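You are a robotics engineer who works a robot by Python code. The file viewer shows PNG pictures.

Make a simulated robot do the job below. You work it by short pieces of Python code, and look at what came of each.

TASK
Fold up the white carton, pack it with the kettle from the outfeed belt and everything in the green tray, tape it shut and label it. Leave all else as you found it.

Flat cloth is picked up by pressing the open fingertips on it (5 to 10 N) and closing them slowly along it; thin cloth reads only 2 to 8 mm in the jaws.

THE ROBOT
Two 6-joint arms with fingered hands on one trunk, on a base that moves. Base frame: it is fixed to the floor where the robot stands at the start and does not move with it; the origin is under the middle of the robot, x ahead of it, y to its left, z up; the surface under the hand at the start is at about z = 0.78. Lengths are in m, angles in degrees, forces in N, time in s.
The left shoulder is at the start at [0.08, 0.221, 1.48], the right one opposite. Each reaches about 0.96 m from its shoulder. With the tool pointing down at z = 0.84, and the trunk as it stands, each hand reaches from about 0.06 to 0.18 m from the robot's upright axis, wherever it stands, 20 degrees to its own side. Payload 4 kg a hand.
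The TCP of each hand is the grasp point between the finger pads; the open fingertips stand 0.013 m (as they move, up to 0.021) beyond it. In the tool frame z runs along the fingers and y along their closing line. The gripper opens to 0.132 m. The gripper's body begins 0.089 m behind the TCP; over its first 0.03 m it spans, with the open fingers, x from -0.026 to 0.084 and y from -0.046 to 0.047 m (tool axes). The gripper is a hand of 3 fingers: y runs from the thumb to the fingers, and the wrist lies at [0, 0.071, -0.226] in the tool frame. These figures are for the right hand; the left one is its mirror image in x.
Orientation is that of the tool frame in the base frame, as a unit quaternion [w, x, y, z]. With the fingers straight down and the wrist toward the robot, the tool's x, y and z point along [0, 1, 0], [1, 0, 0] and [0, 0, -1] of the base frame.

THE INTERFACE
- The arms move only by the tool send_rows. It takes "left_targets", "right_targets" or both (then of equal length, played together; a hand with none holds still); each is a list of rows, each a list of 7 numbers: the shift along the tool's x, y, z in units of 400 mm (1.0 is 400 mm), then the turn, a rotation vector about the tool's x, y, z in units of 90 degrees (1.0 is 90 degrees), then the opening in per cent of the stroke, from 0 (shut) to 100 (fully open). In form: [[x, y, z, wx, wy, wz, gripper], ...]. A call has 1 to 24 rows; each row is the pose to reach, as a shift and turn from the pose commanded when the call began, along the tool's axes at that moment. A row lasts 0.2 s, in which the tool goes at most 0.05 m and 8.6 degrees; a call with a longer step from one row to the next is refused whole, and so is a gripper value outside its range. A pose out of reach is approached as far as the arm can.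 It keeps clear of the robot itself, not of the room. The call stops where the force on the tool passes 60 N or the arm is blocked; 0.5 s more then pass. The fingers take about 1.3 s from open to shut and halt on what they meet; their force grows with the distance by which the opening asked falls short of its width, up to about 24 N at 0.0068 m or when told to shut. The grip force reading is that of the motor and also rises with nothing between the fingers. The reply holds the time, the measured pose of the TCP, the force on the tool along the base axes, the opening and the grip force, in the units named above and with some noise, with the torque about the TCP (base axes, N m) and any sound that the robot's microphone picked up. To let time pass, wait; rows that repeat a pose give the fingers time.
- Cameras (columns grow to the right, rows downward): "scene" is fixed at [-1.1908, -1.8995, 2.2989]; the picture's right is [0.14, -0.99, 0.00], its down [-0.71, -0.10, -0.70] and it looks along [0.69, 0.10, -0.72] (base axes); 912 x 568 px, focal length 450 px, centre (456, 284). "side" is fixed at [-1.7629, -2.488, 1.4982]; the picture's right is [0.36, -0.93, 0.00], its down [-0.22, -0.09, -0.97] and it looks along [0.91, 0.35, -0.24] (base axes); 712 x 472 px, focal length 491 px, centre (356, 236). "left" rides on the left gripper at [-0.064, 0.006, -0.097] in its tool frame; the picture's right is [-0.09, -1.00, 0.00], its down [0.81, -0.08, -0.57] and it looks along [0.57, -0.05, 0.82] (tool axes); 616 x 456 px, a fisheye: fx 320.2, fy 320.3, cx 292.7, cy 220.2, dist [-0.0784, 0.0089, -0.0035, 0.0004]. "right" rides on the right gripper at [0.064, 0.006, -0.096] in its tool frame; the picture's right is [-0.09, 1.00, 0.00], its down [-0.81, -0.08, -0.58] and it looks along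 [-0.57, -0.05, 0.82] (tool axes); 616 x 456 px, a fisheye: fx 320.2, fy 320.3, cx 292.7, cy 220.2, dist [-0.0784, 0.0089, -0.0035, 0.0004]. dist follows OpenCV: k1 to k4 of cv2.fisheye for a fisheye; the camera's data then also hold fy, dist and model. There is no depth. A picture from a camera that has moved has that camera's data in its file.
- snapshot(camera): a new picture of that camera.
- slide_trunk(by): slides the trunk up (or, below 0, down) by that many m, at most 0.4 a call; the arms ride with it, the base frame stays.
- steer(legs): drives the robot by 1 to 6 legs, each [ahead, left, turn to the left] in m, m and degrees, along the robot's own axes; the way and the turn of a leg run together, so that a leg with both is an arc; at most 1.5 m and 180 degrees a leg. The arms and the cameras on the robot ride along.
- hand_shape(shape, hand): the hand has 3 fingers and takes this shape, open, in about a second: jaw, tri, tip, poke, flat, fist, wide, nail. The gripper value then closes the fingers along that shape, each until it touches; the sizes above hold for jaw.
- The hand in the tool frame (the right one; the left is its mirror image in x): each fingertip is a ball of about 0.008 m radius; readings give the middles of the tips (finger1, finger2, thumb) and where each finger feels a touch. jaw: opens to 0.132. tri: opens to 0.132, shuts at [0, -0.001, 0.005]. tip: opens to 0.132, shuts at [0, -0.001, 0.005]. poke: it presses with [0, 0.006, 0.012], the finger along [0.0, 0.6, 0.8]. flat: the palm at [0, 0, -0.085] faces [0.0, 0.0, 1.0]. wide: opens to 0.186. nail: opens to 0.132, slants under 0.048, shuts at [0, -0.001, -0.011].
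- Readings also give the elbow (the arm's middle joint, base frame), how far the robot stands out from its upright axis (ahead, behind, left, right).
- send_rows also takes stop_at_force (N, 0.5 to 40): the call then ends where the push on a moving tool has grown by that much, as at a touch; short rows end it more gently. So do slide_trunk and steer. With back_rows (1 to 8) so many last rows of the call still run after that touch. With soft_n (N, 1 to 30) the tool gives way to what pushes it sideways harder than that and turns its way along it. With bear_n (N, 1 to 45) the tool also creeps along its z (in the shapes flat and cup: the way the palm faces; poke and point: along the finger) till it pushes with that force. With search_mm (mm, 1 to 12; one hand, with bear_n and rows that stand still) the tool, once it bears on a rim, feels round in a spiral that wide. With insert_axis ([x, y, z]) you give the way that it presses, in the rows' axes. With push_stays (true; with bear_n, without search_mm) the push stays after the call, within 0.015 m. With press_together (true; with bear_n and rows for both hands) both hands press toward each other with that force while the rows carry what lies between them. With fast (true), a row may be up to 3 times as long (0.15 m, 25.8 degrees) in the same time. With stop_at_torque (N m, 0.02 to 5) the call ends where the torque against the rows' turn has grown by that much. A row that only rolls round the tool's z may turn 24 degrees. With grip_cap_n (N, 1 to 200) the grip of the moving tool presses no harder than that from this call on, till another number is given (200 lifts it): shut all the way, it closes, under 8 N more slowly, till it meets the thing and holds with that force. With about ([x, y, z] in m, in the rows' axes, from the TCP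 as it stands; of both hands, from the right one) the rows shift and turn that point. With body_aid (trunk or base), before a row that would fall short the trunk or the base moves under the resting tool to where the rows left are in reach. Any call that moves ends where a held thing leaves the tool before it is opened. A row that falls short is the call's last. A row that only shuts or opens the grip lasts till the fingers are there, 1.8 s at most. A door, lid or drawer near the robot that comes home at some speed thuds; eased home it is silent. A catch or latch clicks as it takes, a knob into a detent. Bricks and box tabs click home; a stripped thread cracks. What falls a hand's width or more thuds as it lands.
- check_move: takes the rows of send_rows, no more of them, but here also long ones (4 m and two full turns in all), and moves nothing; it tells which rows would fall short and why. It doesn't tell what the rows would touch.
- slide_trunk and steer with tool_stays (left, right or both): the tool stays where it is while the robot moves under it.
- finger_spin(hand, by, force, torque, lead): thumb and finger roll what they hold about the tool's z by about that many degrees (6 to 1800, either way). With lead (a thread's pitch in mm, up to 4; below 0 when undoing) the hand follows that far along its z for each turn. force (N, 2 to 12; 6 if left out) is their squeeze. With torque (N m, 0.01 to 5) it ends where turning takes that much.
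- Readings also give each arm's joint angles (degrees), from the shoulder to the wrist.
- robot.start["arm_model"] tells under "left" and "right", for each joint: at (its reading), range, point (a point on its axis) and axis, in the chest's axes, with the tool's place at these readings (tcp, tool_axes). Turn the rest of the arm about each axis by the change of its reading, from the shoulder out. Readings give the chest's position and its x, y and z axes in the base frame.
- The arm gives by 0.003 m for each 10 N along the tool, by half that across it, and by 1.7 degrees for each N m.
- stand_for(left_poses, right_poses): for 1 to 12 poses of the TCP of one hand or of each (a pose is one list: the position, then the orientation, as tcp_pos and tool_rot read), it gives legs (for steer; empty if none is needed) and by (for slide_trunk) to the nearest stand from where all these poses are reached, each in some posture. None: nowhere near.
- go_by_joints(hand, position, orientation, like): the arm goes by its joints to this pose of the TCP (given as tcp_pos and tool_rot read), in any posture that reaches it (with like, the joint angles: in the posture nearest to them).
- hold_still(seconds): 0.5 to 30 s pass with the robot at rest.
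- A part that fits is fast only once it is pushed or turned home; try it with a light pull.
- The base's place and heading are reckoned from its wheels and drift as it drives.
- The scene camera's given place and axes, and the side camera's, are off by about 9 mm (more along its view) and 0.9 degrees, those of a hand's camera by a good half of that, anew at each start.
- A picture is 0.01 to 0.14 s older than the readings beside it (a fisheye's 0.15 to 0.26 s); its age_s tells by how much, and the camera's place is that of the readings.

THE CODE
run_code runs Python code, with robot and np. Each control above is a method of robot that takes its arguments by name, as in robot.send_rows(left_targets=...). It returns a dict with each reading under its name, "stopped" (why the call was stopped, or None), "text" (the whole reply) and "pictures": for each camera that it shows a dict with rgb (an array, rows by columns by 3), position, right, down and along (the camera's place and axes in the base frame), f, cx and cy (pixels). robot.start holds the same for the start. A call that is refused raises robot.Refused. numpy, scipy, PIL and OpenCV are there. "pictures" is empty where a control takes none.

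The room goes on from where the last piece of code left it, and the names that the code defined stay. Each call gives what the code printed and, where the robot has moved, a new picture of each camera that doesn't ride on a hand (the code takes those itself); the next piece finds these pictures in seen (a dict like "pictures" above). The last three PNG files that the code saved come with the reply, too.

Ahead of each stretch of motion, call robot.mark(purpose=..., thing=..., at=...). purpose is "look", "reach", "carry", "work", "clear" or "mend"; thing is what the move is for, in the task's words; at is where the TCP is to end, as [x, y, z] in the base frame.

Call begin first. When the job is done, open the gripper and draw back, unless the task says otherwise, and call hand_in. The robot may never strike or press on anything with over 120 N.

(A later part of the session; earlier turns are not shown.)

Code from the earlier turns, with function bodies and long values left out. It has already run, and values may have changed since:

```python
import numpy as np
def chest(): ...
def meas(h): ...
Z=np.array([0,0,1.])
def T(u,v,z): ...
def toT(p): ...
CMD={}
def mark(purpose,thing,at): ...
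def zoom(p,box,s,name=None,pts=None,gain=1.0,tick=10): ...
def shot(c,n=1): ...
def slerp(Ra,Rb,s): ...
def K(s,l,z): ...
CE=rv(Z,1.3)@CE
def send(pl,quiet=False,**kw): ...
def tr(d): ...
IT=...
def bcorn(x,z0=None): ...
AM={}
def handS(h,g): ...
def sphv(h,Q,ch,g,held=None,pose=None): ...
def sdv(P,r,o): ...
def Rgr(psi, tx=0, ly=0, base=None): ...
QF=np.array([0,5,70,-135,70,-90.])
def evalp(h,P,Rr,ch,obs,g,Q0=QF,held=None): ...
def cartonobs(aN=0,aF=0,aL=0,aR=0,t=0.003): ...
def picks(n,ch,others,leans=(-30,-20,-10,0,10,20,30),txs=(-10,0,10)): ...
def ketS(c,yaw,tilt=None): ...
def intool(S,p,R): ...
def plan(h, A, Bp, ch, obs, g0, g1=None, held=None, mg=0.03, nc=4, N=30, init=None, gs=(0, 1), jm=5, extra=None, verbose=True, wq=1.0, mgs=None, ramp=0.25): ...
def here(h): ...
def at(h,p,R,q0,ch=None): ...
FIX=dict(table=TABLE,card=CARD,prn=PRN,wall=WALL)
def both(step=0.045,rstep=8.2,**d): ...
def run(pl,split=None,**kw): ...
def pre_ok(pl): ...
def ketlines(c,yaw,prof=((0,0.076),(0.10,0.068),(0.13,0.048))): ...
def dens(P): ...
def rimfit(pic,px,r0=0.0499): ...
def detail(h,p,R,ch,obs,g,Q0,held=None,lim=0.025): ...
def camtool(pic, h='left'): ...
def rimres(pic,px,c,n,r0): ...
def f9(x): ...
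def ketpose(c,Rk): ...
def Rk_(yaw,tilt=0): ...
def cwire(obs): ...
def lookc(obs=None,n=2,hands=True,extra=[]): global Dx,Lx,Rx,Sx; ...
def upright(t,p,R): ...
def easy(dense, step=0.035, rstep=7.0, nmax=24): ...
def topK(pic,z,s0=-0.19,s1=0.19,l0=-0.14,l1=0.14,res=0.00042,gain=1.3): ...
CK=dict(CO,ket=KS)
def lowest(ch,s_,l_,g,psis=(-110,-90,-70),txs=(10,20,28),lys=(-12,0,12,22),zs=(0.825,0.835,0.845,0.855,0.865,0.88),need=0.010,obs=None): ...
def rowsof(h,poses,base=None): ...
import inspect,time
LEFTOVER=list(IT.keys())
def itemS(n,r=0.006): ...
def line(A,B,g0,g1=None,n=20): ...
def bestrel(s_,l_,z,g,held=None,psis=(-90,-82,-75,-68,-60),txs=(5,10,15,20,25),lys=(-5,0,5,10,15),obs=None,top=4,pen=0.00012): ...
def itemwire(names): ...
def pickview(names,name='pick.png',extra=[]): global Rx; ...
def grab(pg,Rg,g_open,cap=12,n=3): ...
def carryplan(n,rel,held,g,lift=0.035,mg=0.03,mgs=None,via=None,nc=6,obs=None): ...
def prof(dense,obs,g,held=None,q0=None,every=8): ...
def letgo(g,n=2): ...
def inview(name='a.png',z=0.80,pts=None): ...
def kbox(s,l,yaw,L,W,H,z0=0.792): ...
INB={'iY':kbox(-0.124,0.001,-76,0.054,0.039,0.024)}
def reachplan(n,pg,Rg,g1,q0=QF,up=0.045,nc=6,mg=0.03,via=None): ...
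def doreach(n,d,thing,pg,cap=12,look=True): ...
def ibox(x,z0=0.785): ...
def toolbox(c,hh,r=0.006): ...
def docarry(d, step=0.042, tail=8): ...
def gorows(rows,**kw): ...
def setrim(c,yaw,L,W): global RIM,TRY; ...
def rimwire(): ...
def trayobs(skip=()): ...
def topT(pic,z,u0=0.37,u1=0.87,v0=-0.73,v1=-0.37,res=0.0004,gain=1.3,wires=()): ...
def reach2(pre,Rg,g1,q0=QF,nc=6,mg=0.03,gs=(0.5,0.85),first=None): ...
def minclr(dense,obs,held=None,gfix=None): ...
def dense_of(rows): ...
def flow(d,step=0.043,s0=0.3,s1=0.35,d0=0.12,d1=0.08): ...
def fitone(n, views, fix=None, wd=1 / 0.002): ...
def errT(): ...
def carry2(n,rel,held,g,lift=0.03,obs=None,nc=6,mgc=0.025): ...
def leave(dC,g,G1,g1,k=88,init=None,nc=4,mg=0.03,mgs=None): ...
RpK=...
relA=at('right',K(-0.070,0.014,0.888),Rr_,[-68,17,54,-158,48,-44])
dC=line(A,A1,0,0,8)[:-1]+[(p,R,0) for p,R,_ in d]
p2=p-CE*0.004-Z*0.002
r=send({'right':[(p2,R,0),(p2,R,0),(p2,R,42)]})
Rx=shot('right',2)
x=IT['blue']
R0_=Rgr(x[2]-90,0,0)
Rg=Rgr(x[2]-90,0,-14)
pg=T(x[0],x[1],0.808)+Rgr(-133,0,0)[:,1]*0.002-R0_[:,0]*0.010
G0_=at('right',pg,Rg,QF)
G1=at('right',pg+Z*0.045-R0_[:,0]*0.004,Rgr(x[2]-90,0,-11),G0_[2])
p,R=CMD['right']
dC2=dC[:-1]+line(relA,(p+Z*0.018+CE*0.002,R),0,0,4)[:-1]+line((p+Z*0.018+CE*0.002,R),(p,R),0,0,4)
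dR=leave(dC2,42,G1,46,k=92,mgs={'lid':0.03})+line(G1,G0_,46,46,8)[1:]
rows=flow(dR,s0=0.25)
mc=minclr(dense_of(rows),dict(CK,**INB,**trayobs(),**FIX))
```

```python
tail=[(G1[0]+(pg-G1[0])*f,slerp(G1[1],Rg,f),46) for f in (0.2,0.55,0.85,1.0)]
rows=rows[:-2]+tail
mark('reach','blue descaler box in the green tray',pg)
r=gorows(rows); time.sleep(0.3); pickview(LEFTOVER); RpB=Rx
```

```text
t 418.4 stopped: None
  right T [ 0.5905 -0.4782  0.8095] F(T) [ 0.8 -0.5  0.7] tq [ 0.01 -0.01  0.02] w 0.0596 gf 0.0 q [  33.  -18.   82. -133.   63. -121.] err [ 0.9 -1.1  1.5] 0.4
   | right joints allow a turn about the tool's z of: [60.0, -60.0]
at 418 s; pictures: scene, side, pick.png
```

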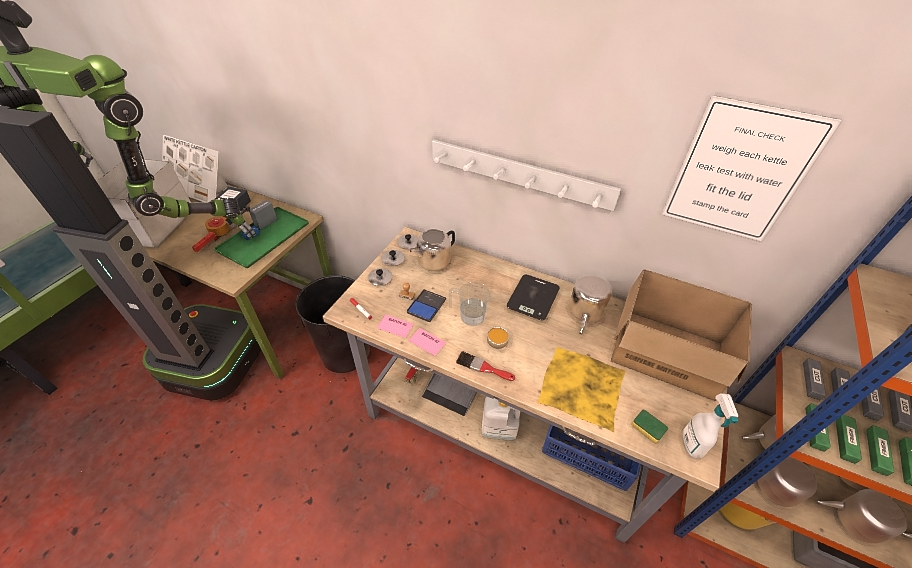

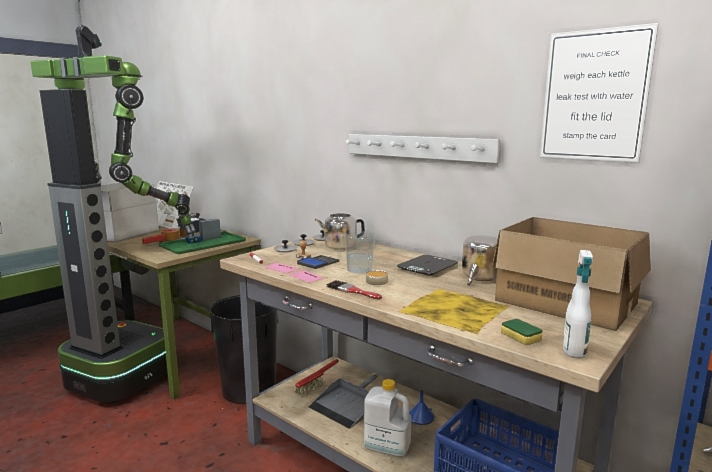

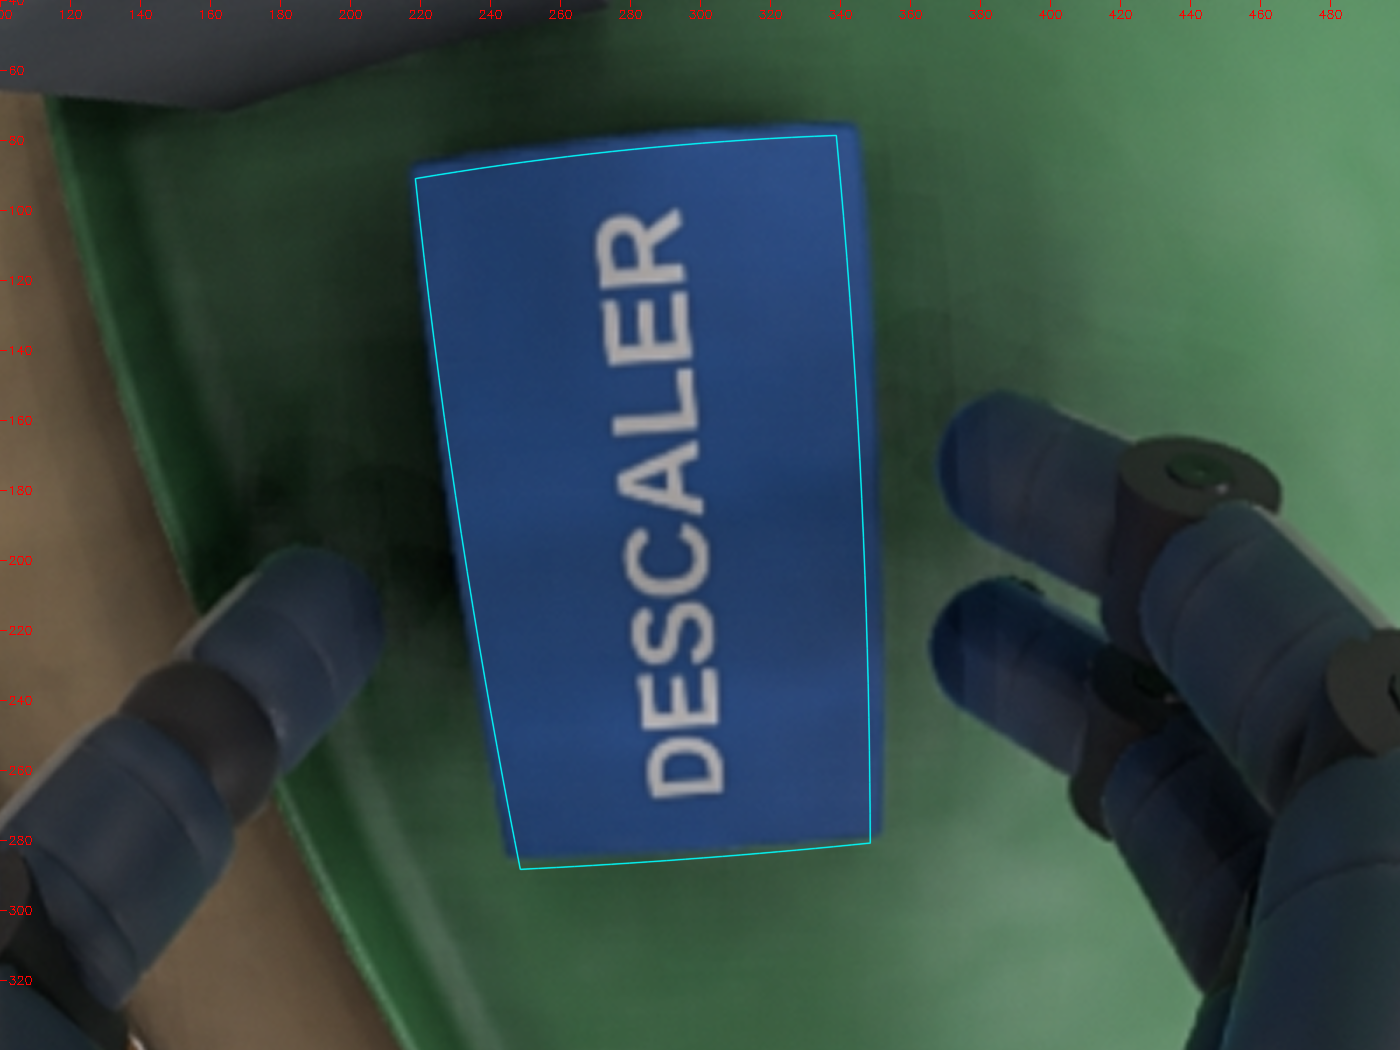

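```python
p,R=CMD['right']
r=send({'right':[(p,R,0)]},grip_cap_n=12); print(r['right_fingertips'])
IT['blue'][4]=0.041
held=intool(itemS('blue'),*meas('right')); LEFTOVER.remove('blue')
for s_,l_,z in ((-0.112,0.0,0.890),(-0.112,0.0,0.895),(-0.108,0.0,0.895),(-0.112,0.0,0.90)):
    b=bestrel(s_,l_,z,42,held=held,top=3,obs=dict(CK,**INB),psis=(-90,-82,-75),txs=(0,5,10,15),lys=(-14,-10,-5,0),pen=0.0); print(s_,l_,z,b)
    print('   ',detail('right',K(s_,l_,z),Rgr(*b[0][0],CE),chest(),dict(CK,**INB),42,b[0][2],held=held))
```

```text
t 420.0 stopped: None
  right T [ 0.5904 -0.4781  0.809 ] F(T) [-0.7  0.5  0.3] tq [-0.   -0.02 -0.01] w 0.0391 gf 11.9 q [  33.  -18.   81. -133.   63. -121.] err [ 0.8 -1.   1. ] 0.3
   | left_mean force: [0.01, 0.23, -0.16]
   | right_mean force: [-0.07, -0.18, 0.08]
   | right_touch: [[0.0129, 0.0219, 0.0047], [-0.0119, 0.021, 0.0055], [0.0009, -0.0196, 0.004]]
   | right joints allow a turn about the tool's z of: [60.0, -60.0]
[[0.0121, 0.0278, 0.0049], [-0.0124, 0.027, 0.0045], [-0.0004, -0.027, 0.0029]]
-0.112 0.0 0.89 [((-75, 5, -5), 0.001, [-73.0, 6.0, 75.0, -159.0, 51.0, -46.0]), ((-82, 5, 0), 0.0, [-71.0, 7.0, 74.0, -158.0, 51.0, -39.0]), ((-75, 5, 0), 0.0, [-70.0, 8.0, 73.0, -154.0, 54.0, -48.0])]
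    ({'cN': (0.014, 48), 'fN': (0.001, 26), 'fR': (0.007, 36), 'iO': (0.024, 54), 'iP': (0.009, 54), 'iK': (0.004, 60)}, [-73.0, 6.0, 75.0, -159.0, 51.0, -46.0], 0.0)
-0.112 0.0 0.895 [((-82, 5, 0), 0.005, [-71.0, 7.0, 75.0, -159.0, 52.0, -38.0]), ((-75, 5, 0), 0.005, [-70.0, 7.0, 74.0, -155.0, 55.0, -47.0]), ((-75, 10, 0), 0.004, [-72.0, 10.0, 71.0, -160.0, 58.0, -43.0])]
    ({'cN': (0.014, 48), 'fN': (0.014, 26), 'fR': (0.012, 36), 'iP': (0.012, 60), 'iK': (0.005, 60)}, [-71.0, 7.0, 75.0, -159.0, 52.0, -38.0], 0.0)
-0.108 0.0 0.895 [((-82, 5, 0), 0.005, [-71.0, 7.0, 75.0, -158.0, 52.0, -39.0]), ((-75, 5, 0), 0.005, [-70.0, 8.0, 74.0, -154.0, 55.0, -48.0]), ((-75, 5, -5), 0.005, [-72.0, 6.0, 76.0, -159.0, 52.0, -47.0])]
    ({'cN': (0.018, 48), 'fN': (0.018, 26), 'fR': (0.013, 36), 'iP': (0.013, 54), 'iK': (0.005, 60)}, [-71.0, 7.0, 75.0, -158.0, 52.0, -39.0], 0.0)
-0.112 0.0 0.9 [((-82, 5, 0), 0.01, [-71.0, 7.0, 76.0, -159.0, 53.0, -38.0]), ((-75, 5, 0), 0.01, [-70.0, 7.0, 75.0, -155.0, 56.0, -47.0]), ((-75, 10, 0), 0.009, [-72.0, 10.0, 73.0, -160.0, 59.0, -43.0])]
    ({'cN': (0.014, 48), 'fN': (0.014, 26), 'fR': (0.016, 36), 'iP': (0.016, 60), 'iK': (0.01, 60)}, [-71.0, 7.0, 76.0, -159.0, 53.0, -38.0], 0.0)
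at 420 s; pictures: scene, side
```

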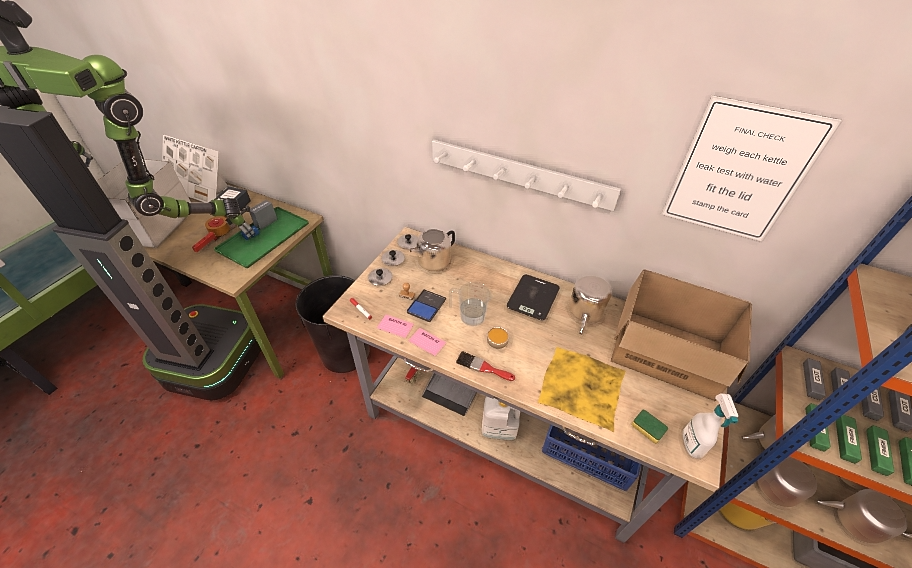

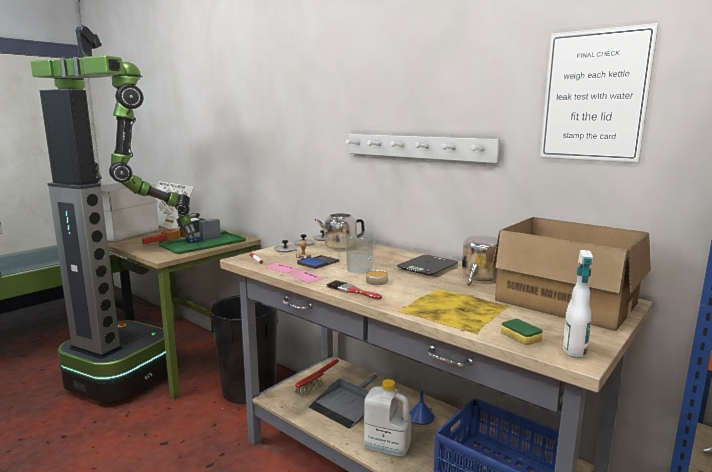

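```python
rel=at('right',K(-0.110,0.002,0.894),Rgr(-80,6,-1,CE),[-71,7,75,-158,52,-39])
print(detail('right',rel[0],rel[1],chest(),dict(CK,**INB),42,rel[2],held=held))
A=here('right'); A1=at('right',A[0]+Z*0.04-R0_[:,0]*0.006,Rgr(x[2]-90,0,-11),A[2])
via=[np.array([-15,-8,120,-148,100,-50.]),np.array([-55,8,112,-152,98,-22.]),np.array([-67,10,95,-157,78,-34.])]
d=plan('right',A1,rel,chest(),dict(trayobs(),**FIX,**CK,iK=INB['iK'],iP=INB['iP']),32,32,held=held,mg=0.03,nc=6,N=44,init=via,mgs=dict({k:0.025 for k in CK}),ramp=0.15)
dC=line(A,A1,0,0,8)[:-1]+[(p,R,0) for p,R,_ in d]
rows=docarry(dC); mc=minclr(dense_of(rows),dict(CK,**INB,**trayobs()),held,32); print(len(rows),mc)
if all(v[0]>0.001 for k,v in mc.items() if k[0] not in 'r'):
    mark('carry','blue descaler box into the carton',rel[0])
    r=gorows(rows); time.sleep(0.3)
    Rx=shot('right',2); inview(z=0.852)
```

```text
({'cN': (0.016, 48), 'fN': (0.013, 26), 'fR': (0.013, 36), 'iP': (0.012, 54), 'iK': (0.005, 60)}, [-72.0, 8.0, 74.0, -159.0, 53.0, -40.0], 0.0)
 plan right rows 19 len 0.84 jm [35. 46. 26.  5. 10. 59.] elb -0.004 {'gun': 0.046, 'cN': 0.035, 'cL': 0.046, 'fN': 0.04, 'fL': 0.042, 'fR': 0.024, 'ket': 0.026} cost 0.24
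24 {'cN': (0.016, 119), 'fN': (0.013, 119), 'fR': (0.013, 119), 'iP': (0.012, 119), 'iK': (0.005, 119), 'lid': (0.016, 0)}
t 425.3 stopped: None
  right T [0.3611 0.0107 0.8933] F(T) [ 1.1 -0.  -0.7] tq [-0.04 -0.04  0.03] w 0.0366 gf 12.0 q [ -72.    7.   74. -160.   53.  -40.] err [ 0.9 -1.5 -0.7] 0.2
   | right_touch: [[0.0109, 0.0203, 0.0053], [-0.0116, 0.0216, 0.0062], [-0.0004, -0.0212, 0.0041]]
   | right joints allow a turn about the tool's z of: [0.0, -120.0]
at 425 s; pictures: scene, side, a.png
```

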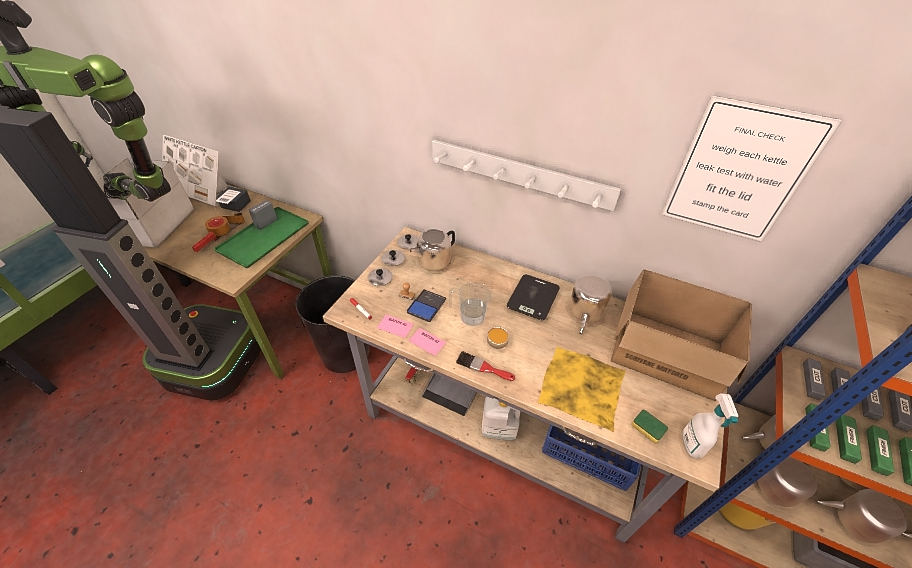

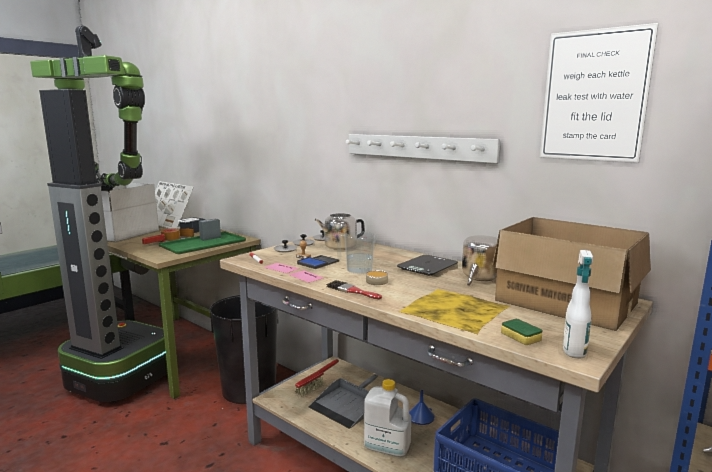

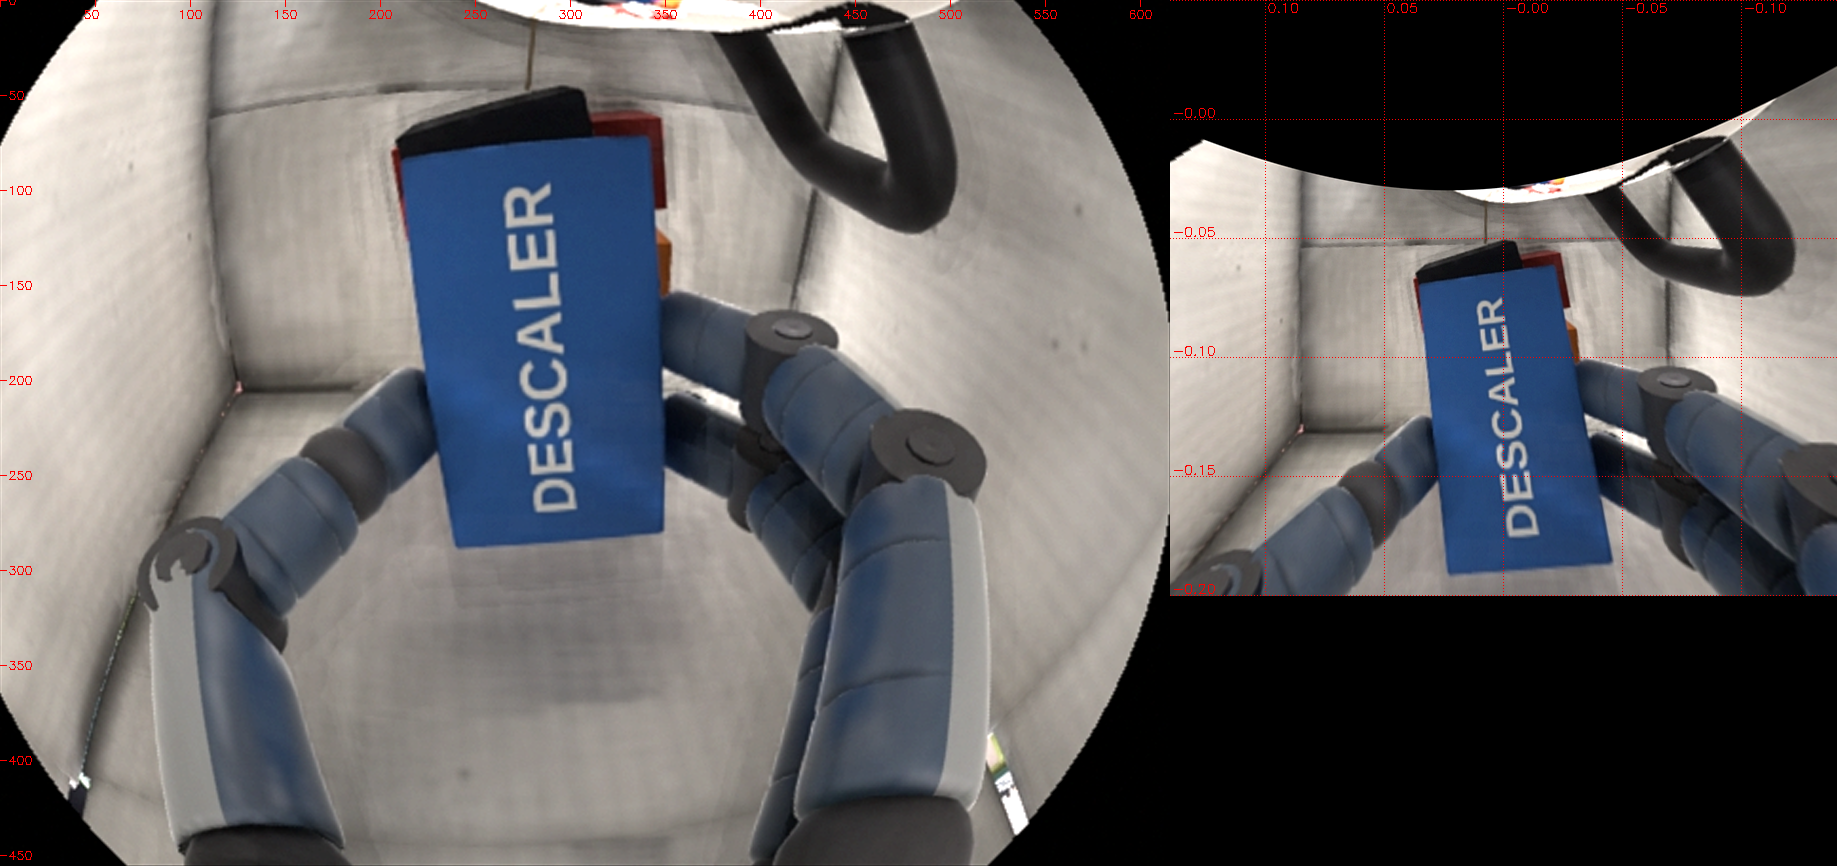

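```python
r=letgo(42,1); time.sleep(0.3)
Rx=shot('right',2); inview(z=0.881); RinB=Rx
INB['iB']=kbox(-0.104,0.002,10,0.074,0.041,0.029,z0=0.853)
x=IT['lid']; res_=[]
Qp0=np.array([25,0,75,-150,30,-40.]); Qr0=np.array([-50,10,70,-150,40,20.])
for tx in (0,10,15,20,25,30):
  for ly in (0,5,10,15,20):
    Rp_=Rgr(x[2]-180,tx,ly); pp=T(x[0],x[1],0.785+x[5]-0.026)
    hd=intool(itemS('lid'),pp,Rp_)
    dp,Qp=evalp('right',pp[None],Rp_[None],chest(),dict(trayobs(['lid']),**FIX,**CK),98,Q0=Qp0)
    best=None
    for s_ in (-0.085,-0.078,-0.07):
        Rr_=Rgr(-180,tx,ly,CE); pr=K(s_,0.082,0.792+x[5]-0.026)
        dr,Qr=evalp('right',pr[None],Rr_[None],chest(),dict(CK),92,Q0=Qr0)
        if best is None or dr[0]>best[0]: best=(round(float(dr[0]),3),s_,Qr[0].round().tolist())
    print(tx,ly,'pick',round(float(dp[0]),3),Qp[0].round(),'rel',best)
```

```text
t 426.5 stopped: None
  right T [0.3612 0.0109 0.8938] F(T) [0.4 0.7 0.6] tq [-0.03 -0.04  0.  ] w 0.054 gf 0.1 q [ -72.    7.   74. -160.   53.  -40.] err [ 1.  -1.4 -0.2] 0.3
   | left_mean force: [-0.06, -0.23, -0.11]
   | right_mean force: [0.03, 0.09, -0.36]
   | right joints allow a turn about the tool's z of: [0.0, -120.0]
heard None
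0 0 pick -1.0 [  14.   -5.   83. -189.   39.   14.] rel (-1.0, -0.085, [-82.0, 33.0, 30.0, -225.0, 63.0, 100.0])
0 5 pick -1.0 [  17.   -6.   83. -180.   37.    7.] rel (-1.0, -0.085, [-81.0, 27.0, 41.0, -224.0, 62.0, 99.0])
0 10 pick -1.0 [  21.   -6.   83. -170.   37.   -0.] rel (-1.0, -0.085, [-81.0, 23.0, 48.0, -224.0, 60.0, 101.0])
0 15 pick 0.068 [  24.   -6.   82. -160.   37.   -8.] rel (-1.0, -0.085, [-80.0, 19.0, 53.0, -224.0, 56.0, 103.0])
0 20 pick 0.069 [  27.   -5.   80. -150.   39.  -15.] rel (-1.0, -0.085, [-80.0, 16.0, 56.0, -225.0, 53.0, 106.0])
10 0 pick -1.0 [  15.    0.   79. -185.   49.   11.] rel (-1.0, -0.085, [-77.0, 35.0, 30.0, -214.0, 60.0, 91.0])
10 5 pick -1.0 [  18.   -0.   79. -178.   49.    6.] rel (-1.0, -0.085, [-77.0, 29.0, 40.0, -212.0, 60.0, 90.0])
10 10 pick -1.0 [  21.   -0.   78. -171.   48.    2.] rel (-1.0, -0.085, [-76.0, 24.0, 47.0, -211.0, 58.0, 92.0])
10 15 pick -1.0 [  24.   -0.   78. -164.   48.   -2.] rel (-1.0, -0.085, [-76.0, 20.0, 52.0, -211.0, 55.0, 93.0])
10 20 pick 0.065 [  27.    0.   76. -157.   48.   -6.] rel (-1.0, -0.085, [-75.0, 17.0, 56.0, -211.0, 51.0, 96.0])
15 0 pick -1.0 [  15.    3.   75. -184.   54.    9.] rel (-1.0, -0.085, [-75.0, 37.0, 30.0, -208.0, 58.0, 86.0])
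15 5 pick -1.0 [  18.    3.   75. -178.   53.    6.] rel (-1.0, -0.085, [-75.0, 30.0, 38.0, -206.0, 58.0, 86.0])
15 10 pick -1.0 [  21.    3.   75. -171.   53.    3.] rel (-1.0, -0.085, [-74.0, 25.0, 45.0, -205.0, 57.0, 87.0])
15 15 pick -1.0 [  24.    3.   74. -165.   53.   -0.] rel (-1.0, -0.085, [-73.0, 22.0, 51.0, -204.0, 54.0, 89.0])
15 20 pick 0.059 [  27.    3.   73. -159.   53.   -4.] rel (-1.0, -0.085, [-73.0, 18.0, 55.0, -204.0, 51.0, 91.0])
20 0 pick -1.0 [  16.    7.   71. -183.   58.    8.] rel (-1.0, -0.085, [-73.0, 39.0, 30.0, -202.0, 57.0, 82.0])
20 5 pick -1.0 [  18.    6.   71. -177.   58.    6.] rel (-1.0, -0.085, [-73.0, 33.0, 33.0, -201.0, 57.0, 82.0])
20 10 pick -1.0 [  21.    6.   71. -172.   57.    4.] rel (-1.0, -0.085, [-72.0, 27.0, 42.0, -199.0, 56.0, 83.0])
20 15 pick -1.0 [  24.    6.   71. -166.   57.    1.] rel (-1.0, -0.085, [-71.0, 23.0, 48.0, -198.0, 54.0, 84.0])
20 20 pick 0.053 [  26.    6.   69. -160.   57.   -2.] rel (-1.0, -0.085, [-71.0, 20.0, 53.0, -197.0, 51.0, 86.0])
25 0 pick -1.0 [  16.   10.   66. -182.   62.    8.] rel (-1.0, -0.085, [-71.0, 42.0, 30.0, -197.0, 54.0, 78.0])
25 5 pick -1.0 [  18.   10.   66. -177.   61.    6.] rel (-1.0, -0.085, [-71.0, 36.0, 30.0, -195.0, 54.0, 78.0])
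25 10 pick -1.0 [  21.   10.   66. -172.   61.    4.] rel (-1.0, -0.085, [-70.0, 30.0, 38.0, -193.0, 55.0, 79.0])
25 15 pick -1.0 [  24.   10.   66. -167.   61.    2.] rel (-1.0, -0.085, [-69.0, 25.0, 44.0, -192.0, 53.0, 80.0])
25 20 pick -1.0 [  26.   10.   65. -161.   60.    0.] rel (-1.0, -0.085, [-68.0, 21.0, 49.0, -191.0, 50.0, 82.0])
30 0 pick -1.0 [  16.   14.   60. -181.   65.    7.] rel (-1.0, -0.085, [-69.0, 46.0, 30.0, -191.0, 51.0, 73.0])
30 5 pick -1.0 [  19.   14.   60. -177.   64.    6.] rel (-1.0, -0.085, [-69.0, 39.0, 30.0, -189.0, 53.0, 74.0])
30 10 pick -1.0 [  21.   14.   60. -172.   64.    4.] rel (-1.0, -0.085, [-68.0, 33.0, 31.0, -187.0, 53.0, 74.0])
30 15 pick -1.0 [  24.   14.   60. -167.   63.    3.] rel (-1.0, -0.085, [-67.0, 28.0, 39.0, -186.0, 52.0, 76.0])
30 20 pick -1.0 [  26.   14.   59. -162.   63.    2.] rel (-1.0, -0.085, [-66.0, 24.0, 45.0, -184.0, 50.0, 77.0])
at 427 s; pictures: scene, side, a.png
```

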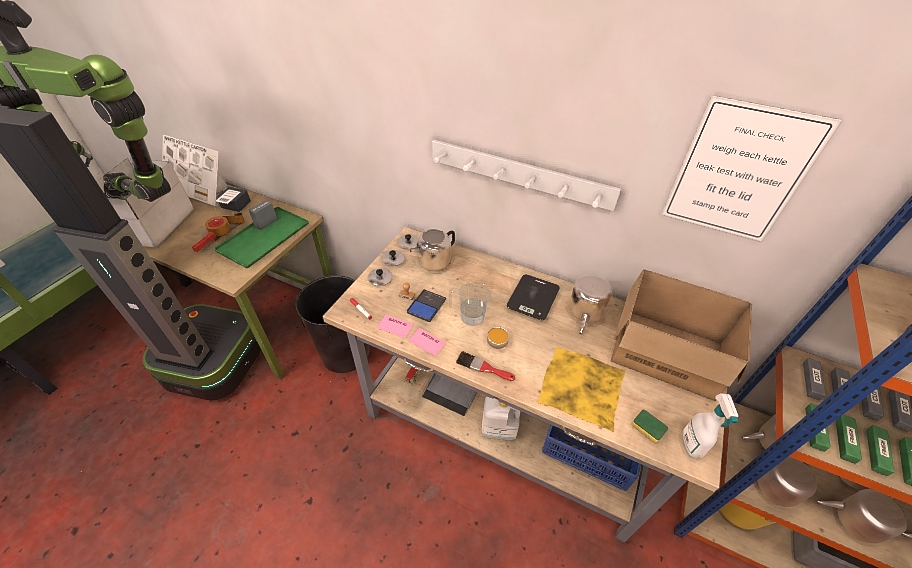

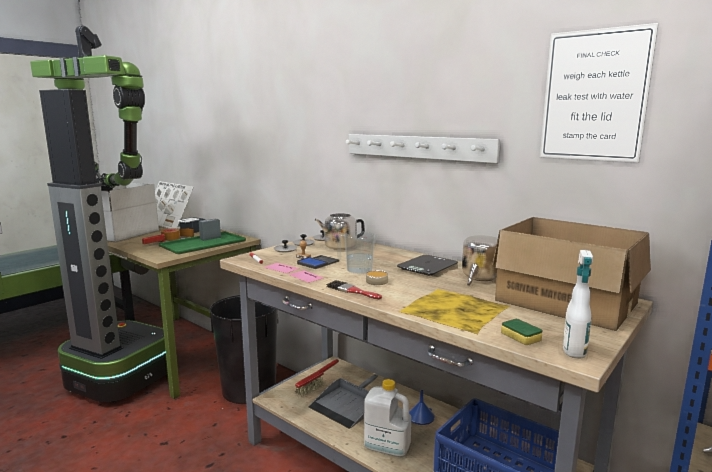

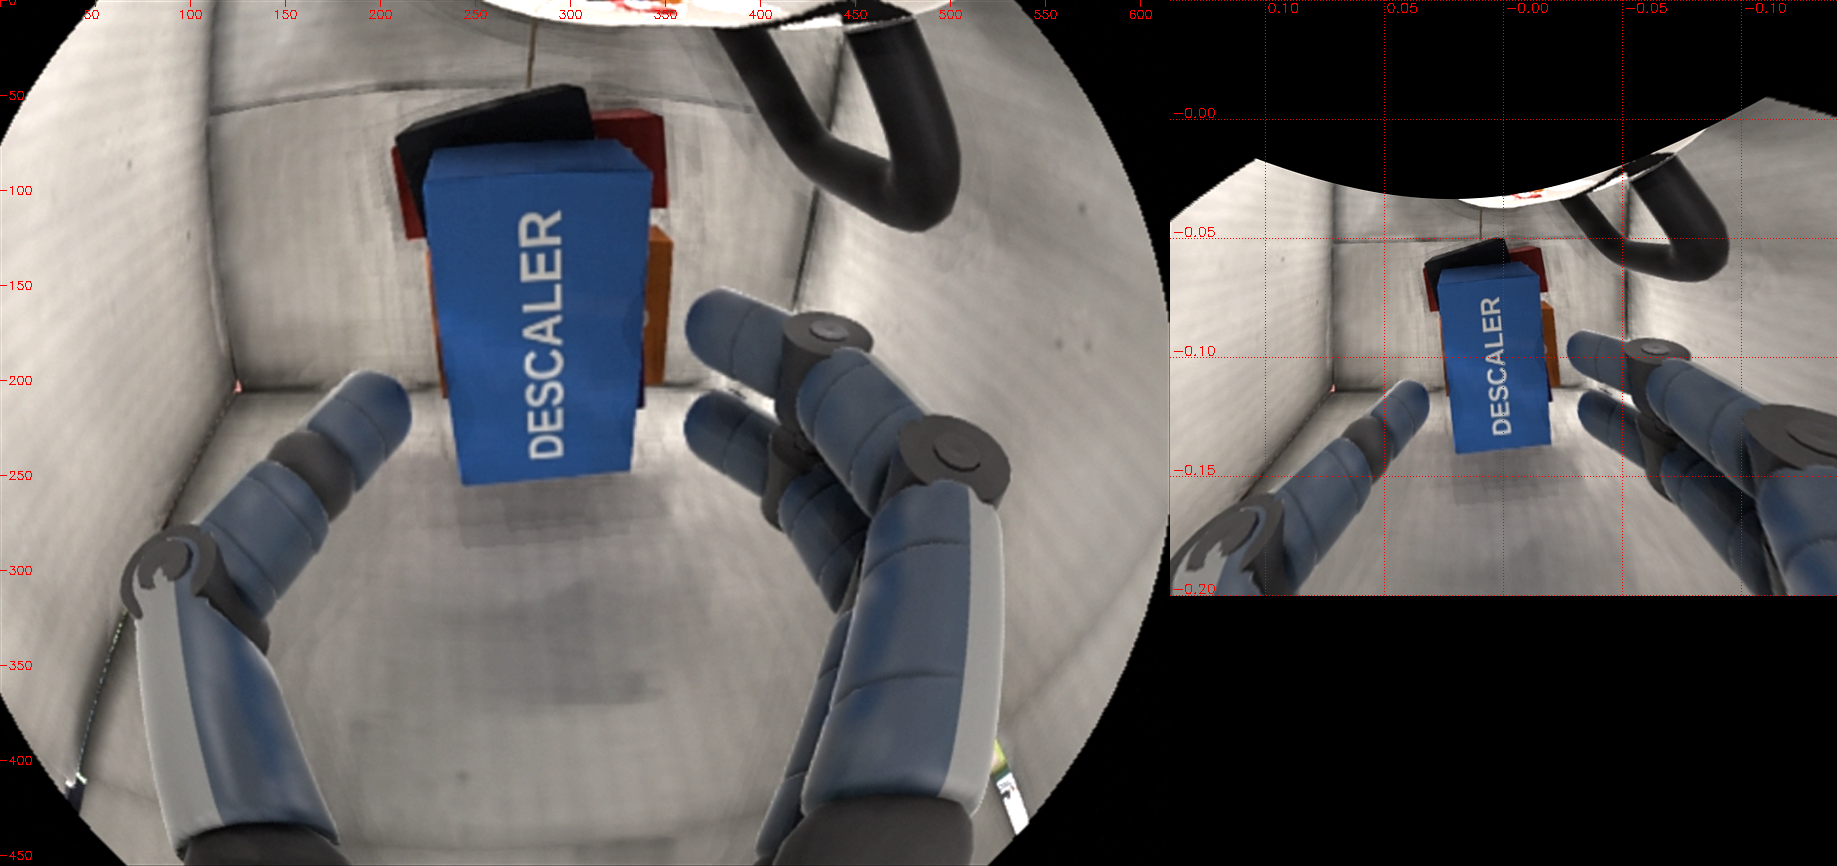

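```python
print(AM['right']['lo'],AM['right']['hi'])
INB['iB']=kbox(-0.103,0.004,4,0.074,0.041,0.029,z0=0.853)
Qr0=np.array([-75,20,52,-30,-55,-85.]); OBI=dict(CK,**INB)
for tx in (5,10,15,20,25):
  for ly in (5,10,15,20,25):
    Rp_=Rgr(x[2]-180,tx,ly); pp=T(x[0],x[1],0.785+x[5]-0.026)
    hd=intool(itemS('lid'),pp,Rp_)
    dp,Qp=evalp('right',pp[None],Rp_[None],chest(),dict(trayobs(['lid']),**FIX,**CK),98,Q0=Qp0)
    best=None
    for s_ in (-0.085,-0.078,-0.07):
        Rr_=Rgr(-180,tx,ly,CE); pr=K(s_,0.080,0.792+x[5]-0.026)
        dr,Qr=evalp('right',pr[None],Rr_[None],chest(),OBI,92,Q0=Qr0)
        if best is None or dr[0]>best[0]: best=(round(float(dr[0]),3),s_,Qr[0].round().tolist(),pr,Rr_)
    print(tx,ly,'pick',round(float(dp[0]),3),Qp[0].round(),'rel',best[:3],detail('right',best[3],best[4],chest(),OBI,92,best[2],lim=0.012)[0])
```

```text
[-107.  -66.    2. -164. -115. -172.] [107. 124. 147. 164. 115. 172.]
5 5 pick -1.0 [  17.   -3.   81. -179.   43.    7.] rel (-0.013, -0.07, [-77.0, 28.0, 40.0, -38.0, -59.0, -86.0]) {'cL': (0.011, 14), 'fN': (-0.013, 43), 'fL': (0.009, 28)}
5 10 pick -1.0 [  21.   -3.   81. -171.   43.    1.] rel (-0.014, -0.07, [-77.0, 24.0, 47.0, -37.0, -57.0, -85.0]) {'cL': (0.01, 14), 'fN': (-0.014, 43)}
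5 15 pick -1.0 [  24.   -3.   80. -162.   43.   -4.] rel (-0.016, -0.07, [-76.0, 20.0, 52.0, -37.0, -54.0, -83.0]) {'cL': (0.01, 14), 'fN': (-0.016, 43)}
5 20 pick 0.07 [  27.   -3.   79. -154.   44.  -10.] rel (-0.018, -0.07, [-76.0, 17.0, 56.0, -38.0, -50.0, -81.0]) {'cL': (0.01, 14), 'fN': (-0.018, 43), 'fR': (0.011, 35), 'ket': (0.011, 4)}
5 25 pick 0.07 [  30.   -2.   77. -146.   45.  -15.] rel (-0.019, -0.07, [-75.0, 14.0, 58.0, -38.0, -46.0, -77.0]) {'cL': (0.01, 14), 'fN': (-0.019, 43), 'fR': (-0.002, 35), 'ket': (0.007, 4)}
10 5 pick -1.0 [  18.   -0.   79. -178.   49.    6.] rel (0.007, -0.07, [-75.0, 29.0, 39.0, -32.0, -58.0, -91.0]) {'cL': (0.011, 14), 'fN': (0.007, 43), 'fL': (0.009, 28)}
10 10 pick -1.0 [  21.   -0.   78. -171.   48.    2.] rel (0.005, -0.07, [-75.0, 25.0, 46.0, -31.0, -56.0, -90.0]) {'cL': (0.01, 14), 'fN': (0.005, 43)}
10 15 pick -1.0 [  24.   -0.   78. -164.   48.   -2.] rel (0.003, -0.07, [-74.0, 21.0, 51.0, -31.0, -54.0, -88.0]) {'cL': (0.01, 14), 'fN': (0.003, 43), 'ket': (0.011, 4)}
10 20 pick 0.065 [  27.    0.   76. -157.   48.   -6.] rel (0.0, -0.07, [-73.0, 18.0, 55.0, -30.0, -50.0, -86.0]) {'cL': (0.01, 14), 'fN': (0.0, 43), 'ket': (0.008, 4)}
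10 25 pick 0.065 [  30.    1.   74. -149.   49.  -11.] rel (-0.002, -0.07, [-73.0, 15.0, 58.0, -31.0, -46.0, -83.0]) {'cL': (0.01, 14), 'fN': (-0.002, 43), 'fR': (0.001, 35), 'ket': (0.005, 4)}
15 5 pick -1.0 [  18.    3.   75. -178.   53.    6.] rel (0.006, -0.078, [-74.0, 30.0, 37.0, -26.0, -58.0, -95.0]) {'cN': (0.006, 7), 'cL': (0.011, 14), 'fL': (0.009, 27)}
15 10 pick -1.0 [  21.    3.   75. -171.   53.    3.] rel (0.01, -0.07, [-72.0, 26.0, 44.0, -25.0, -56.0, -94.0]) {'cL': (0.01, 14)}
15 15 pick -1.0 [  24.    3.   74. -165.   53.   -0.] rel (0.01, -0.07, [-72.0, 22.0, 49.0, -24.0, -53.0, -93.0]) {'cL': (0.01, 14), 'ket': (0.01, 4)}
15 20 pick 0.059 [  27.    3.   73. -159.   53.   -4.] rel (0.006, -0.07, [-71.0, 19.0, 54.0, -23.0, -50.0, -91.0]) {'cL': (0.01, 14), 'ket': (0.006, 4)}
15 25 pick 0.059 [  29.    4.   71. -152.   53.   -7.] rel (0.003, -0.07, [-70.0, 16.0, 57.0, -23.0, -46.0, -88.0]) {'cL': (0.01, 14), 'fR': (0.004, 35), 'ket': (0.003, 4)}
20 5 pick -1.0 [  18.    6.   71. -177.   58.    6.] rel (-1.0, -0.085, [-72.0, 32.0, 35.0, -21.0, -57.0, -98.0]) {'cN': (0.001, 7), 'cL': (0.011, 14), 'fL': (0.009, 27)}
20 10 pick -1.0 [  21.    6.   71. -172.   57.    4.] rel (0.01, -0.07, [-70.0, 28.0, 40.0, -19.0, -55.0, -99.0]) {'cL': (0.01, 14)}
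20 15 pick -1.0 [  24.    6.   71. -166.   57.    1.] rel (0.009, -0.07, [-70.0, 24.0, 47.0, -18.0, -53.0, -97.0]) {'cL': (0.01, 14), 'ket': (0.009, 4)}
20 20 pick 0.053 [  26.    6.   69. -160.   57.   -2.] rel (0.007, -0.078, [-70.0, 20.0, 52.0, -17.0, -50.0, -95.0]) {'cN': (0.007, 7), 'cL': (0.01, 14), 'ket': (0.009, 4)}
20 25 pick 0.053 [  29.    7.   68. -154.   57.   -4.] rel (0.005, -0.078, [-69.0, 17.0, 55.0, -16.0, -46.0, -92.0]) {'cN': (0.006, 7), 'cL': (0.01, 14), 'fR': (0.005, 35), 'ket': (0.007, 4)}
25 5 pick -1.0 [  18.   10.   66. -177.   61.    6.] rel (-1.0, -0.085, [-70.0, 35.0, 30.0, -15.0, -55.0, -102.0]) {'cN': (0.003, 7), 'cL': (0.011, 14), 'fL': (0.009, 28)}
25 10 pick -1.0 [  21.   10.   66. -172.   61.    4.] rel (0.009, -0.078, [-69.0, 30.0, 37.0, -13.0, -54.0, -102.0]) {'cN': (0.009, 7), 'cL': (0.01, 14)}
25 15 pick -1.0 [  24.   10.   66. -167.   61.    2.] rel (0.009, -0.078, [-68.0, 25.0, 44.0, -12.0, -53.0, -101.0]) {'cN': (0.009, 7), 'cL': (0.01, 14), 'ket': (0.011, 4)}
25 20 pick -1.0 [  26.   10.   65. -161.   60.    0.] rel (0.008, -0.078, [-68.0, 22.0, 49.0, -10.0, -50.0, -99.0]) {'cN': (0.008, 7), 'cL': (0.01, 14), 'ket': (0.008, 4)}
25 25 pick 0.048 [  29.   10.   63. -156.   60.   -2.] rel (0.005, -0.078, [-67.0, 19.0, 53.0, -9.0, -47.0, -97.0]) {'cN': (0.008, 7), 'cL': (0.01, 14), 'fR': (0.006, 35), 'ket': (0.005, 5)}
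at 427 s; pictures: none, as the robot has not moved
```

```python
TX,LY=15,19
x=IT['lid']; Rg=Rgr(x[2]-180,TX,LY); pg=T(x[0],x[1],0.785+x[5]-0.026)
G0_=at('right',pg,Rg,[27,3,73,-159,53,-4]); G1=at('right',pg+Z*0.06,Rgr(x[2]-180,TX-2,LY+1),G0_[2]); print(G0_[2].round(),G1[2].round())
print(detail('right',pg,Rg,chest(),trayobs(),100,G0_[2]))
hd=intool(itemS('lid',0.008),pg,Rg)
Rr_=Rgr(-180,TX,LY,CE); rel=at('right',K(-0.075,0.080,0.792+x[5]-0.026),Rr_,Qr0); relU=at('right',rel[0]+Z*0.11,Rr_,rel[2]); print(rel[2].round(),relU[2].round())
for dz in (0,0.03,0.06,0.11,0.16,0.22,0.28,0.32):
    print(dz,detail('right',rel[0]+Z*dz,Rr_,chest(),OBI,88,rel[2],held=hd,lim=0.02))
```

```text
[  26.    3.   74. -160.   53.   -3.] [  27.   -1.   88. -160.   61.   -0.]
({'lid': (-0.0, 9)}, [26.0, 3.0, 74.0, -160.0, 53.0, -3.0], 0.0)
[-72.  19.  53. -24. -51. -91.] [-72.  14.  79. -19. -70. -99.]
0 ({'cN': (0.011, 7), 'cL': (0.005, 60), 'fN': (0.015, 43), 'ket': (0.009, 4), 'iR': (0.009, 50)}, [-72.0, 19.0, 53.0, -24.0, -51.0, -91.0], 0.0)
0.03 ({'cN': (0.011, 7), 'cL': (0.005, 60), 'ket': (0.02, 3), 'iR': (0.011, 50), 'iK': (0.018, 50)}, [-72.0, 17.0, 62.0, -22.0, -57.0, -94.0], 0.0)
0.06 ({'cN': (0.011, 7), 'cL': (0.005, 60), 'fN': (0.015, 14), 'fL': (0.008, 61), 'iK': (0.018, 50)}, [-72.0, 15.0, 69.0, -21.0, -62.0, -96.0], 0.0)
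0.11 ({'cL': (0.005, 60), 'fN': (0.012, 7), 'fL': (0.007, 61)}, [-72.0, 14.0, 79.0, -19.0, -70.0, -99.0], 0.0)
0.16 ({'cL': (0.005, 60), 'fN': (0.014, 7), 'fL': (0.008, 60)}, [-72.0, 15.0, 87.0, -18.0, -78.0, -102.0], 0.0)
0.22 ({'fL': (0.007, 60)}, [-72.0, 16.0, 95.0, -18.0, -87.0, -105.0], 0.0)
0.28 ({'fL': (0.009, 48)}, [-72.0, 19.0, 101.0, -18.0, -96.0, -108.0], 0.0)
0.32 ({}, [-72.0, 22.0, 104.0, -18.0, -102.0, -110.0], 0.0)
at 427 s; pictures: none, as the robot has not moved
```

```python
print(np.round(handS('right',100)[0][:14],4).tolist())
for tx in (8,10,12,15):
    for dz in (0.022,0.026):
        o=[]
        for sh in (0,0.002,0.004):
            Rg=Rgr(x[2]-180,tx,LY); pg=T(x[0],x[1],0.785+x[5]-dz)+Rgr(x[2]-180,0,0)[:,1]*sh
            S_,r_,_=sphv('right',G0_[2][None],chest(),100,None,(pg[None],Rg[None])); d_=sdv(S_,r_,ibox(x))[0]; o.append((round(float(d_[:7].min()),4),round(float(d_[7:21].min()),4)))
        print(tx,dz,o)
TXp=11; Rg=Rgr(x[2]-180,TXp,LY); pg=T(x[0],x[1],0.785+x[5]-0.025)+Rgr(x[2]-180,0,0)[:,1]*0.002
G0_=at('right',pg,Rg,[27,3,73,-159,53,-4]); G1=at('right',pg+Z*0.055,Rg,G0_[2]); print(G0_[2].round(),G1[2].round())
hd=intool(itemS('lid',0.008),pg,Rg)
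Rr_=Rgr(-180,14,LY,CE); top=at('right',K(-0.068,0.066,1.075),Rgr(-180,14,LY,CE),relU[2])
O=dict(trayobs(['lid']),**FIX,**CK)
def tilt(t,p,R): return np.maximum(0,0.55+R[:,2,2])*0.0+ (1+R[:,2,2])*0.12
for init in ([[15,10,75,-120,15,-30],[-10,12,90,-70,-20,-60],[-50,18,100,-30,-80,-95]],[[5,5,110,-150,70,-10],[-25,15,105,-110,20,-50],[-55,20,100,-40,-60,-95]]):
    d=plan('right',G1,top,chest(),O,84,84,held=hd,mg=0.03,nc=6,N=44,init=init,mgs={k:0.02 for k in CK},ramp=0.15,extra=tilt)
    for i in range(0,121,10): print('  ',np.round(toT(d[i][0]),3),'tilt',round(np.degrees(np.arccos(-d[i][1][2,2]))),plan.Q[i].round())
```

```text
[[0.0, -0.075, 0.0045], [0.0, -0.072, -0.0058], [0.0, -0.069, -0.016], [0.0, -0.0655, -0.0305], [0.0, -0.062, -0.045], [0.0, -0.045, -0.07], [0.0, -0.028, -0.095], [0.012, 0.075, 0.0045], [0.012, 0.072, -0.0058], [0.012, 0.069, -0.016], [0.012, 0.0655, -0.0305], [0.012, 0.062, -0.045], [0.012, 0.045, -0.07], [0.012, 0.028, -0.095]]
8 0.022 [(0.0028, 0.0022), (0.0008, 0.0037), (-0.0012, 0.0049)]
8 0.026 [(0.002, -0.0007), (0.0003, 0.0006), (-0.0012, 0.0021)]
10 0.022 [(0.0035, 0.0015), (0.0015, 0.0035), (-0.0005, 0.0055)]
10 0.026 [(0.0019, 0.0005), (0.0001, 0.0014), (-0.0017, 0.0027)]
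12 0.022 [(0.0035, 0.0012), (0.0017, 0.0031), (0.0, 0.005)]
12 0.026 [(0.0022, 0.0006), (0.0003, 0.0026), (-0.0017, 0.0036)]
15 0.022 [(0.0037, 0.0016), (0.0017, 0.0032), (-0.0002, 0.0049)]
15 0.026 [(0.0034, -0.0004), (0.0014, 0.0016), (-0.0006, 0.0035)]
[  26.    0.   77. -159.   49.   -5.] [  26.   -2.   89. -161.   58.   -1.]
 plan right rows 35 len 0.86 jm [ 9.  5.  9.  3.  9. 67.] elb 0.01 {'fN': 0.043, 'fR': 0.019} cost 0.44
   [ 0.711 -0.481  0.927] tilt 22 [  26.   -2.   89. -161.   58.   -1.]
   [ 0.627 -0.392  1.024] tilt 25 [  11.  -33.  122. -161.   31.   -3.]
   [ 0.555 -0.333  1.115] tilt 45 [ -13.  -52.  132. -160.   -4.  -10.]
   [ 0.512 -0.31   1.177] tilt 60 [ -37.  -61.  134. -159.  -28.  -27.]
   [ 0.498 -0.278  1.219] tilt 73 [ -58.  -59.  132. -154.  -41.  -50.]
   [ 0.482 -0.226  1.239] tilt 81 [ -76.  -52.  129. -144.  -52.  -63.]
   [ 0.461 -0.169  1.233] tilt 82 [ -90.  -41.  124. -129.  -68.  -59.]
   [ 0.446 -0.117  1.206] tilt 77 [ -97.  -28.  119. -110.  -85.  -53.]
   [ 0.435 -0.065  1.171] tilt 59 [-96. -13. 116. -89. -96. -61.]
   [ 0.42  -0.011  1.154] tilt 36 [ -88.    1.  113.  -67. -102.  -78.]
   [0.409 0.032 1.147] tilt 18 [ -80.   12.  108.  -47. -106.  -91.]
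   [0.396 0.057 1.12 ] tilt 15 [ -74.   16.  100.  -31. -103.  -97.]
   [0.386 0.084 1.075] tilt 23 [ -71.   14.   95.  -19.  -84. -105.]
 plan right rows 23 len 0.98 jm [36. 63. 35.  3. 31. 67.] elb 0.061 {'card': 0.028, 'fF': 0.02, 'fL': 0.02, 'fR': 0.037} cost 0.23
   [ 0.711 -0.481  0.927] tilt 22 [  26.   -2.   89. -161.   58.   -1.]
   [ 0.735 -0.407  0.984] tilt 23 [  18.   -2.   97. -155.   61.   -4.]
   [ 0.752 -0.335  1.043] tilt 24 [  10.   -2.  104. -149.   61.   -9.]
   [ 0.759 -0.267  1.086] tilt 30 [   3.   -2.  108. -141.   57.  -16.]
   [ 0.764 -0.201  1.115] tilt 38 [  -3.   -3.  107. -131.   46.  -26.]
   [ 0.761 -0.13   1.136] tilt 49 [ -12.   -3.  105. -119.   31.  -39.]
   [ 0.747 -0.059  1.149] tilt 58 [ -23.   -3.  101. -103.   12.  -53.]
   [ 0.729 -0.004  1.158] tilt 61 [-36.  -1.  98. -86.  -9. -68.]
   [0.702 0.04  1.182] tilt 59 [-47.   3. 100. -69. -30. -81.]
   [0.647 0.077 1.201] tilt 51 [-55.   8. 104. -53. -51. -92.]
   [0.567 0.095 1.186] tilt 39 [-61.  11. 106. -40. -68. -98.]
   [0.48  0.091 1.137] tilt 28 [ -66.   12.  103.  -29.  -79. -102.]
   [0.386 0.084 1.075] tilt 23 [ -71.   14.   95.  -19.  -84. -105.]
at 427 s; pictures: none, as the robot has not moved
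```

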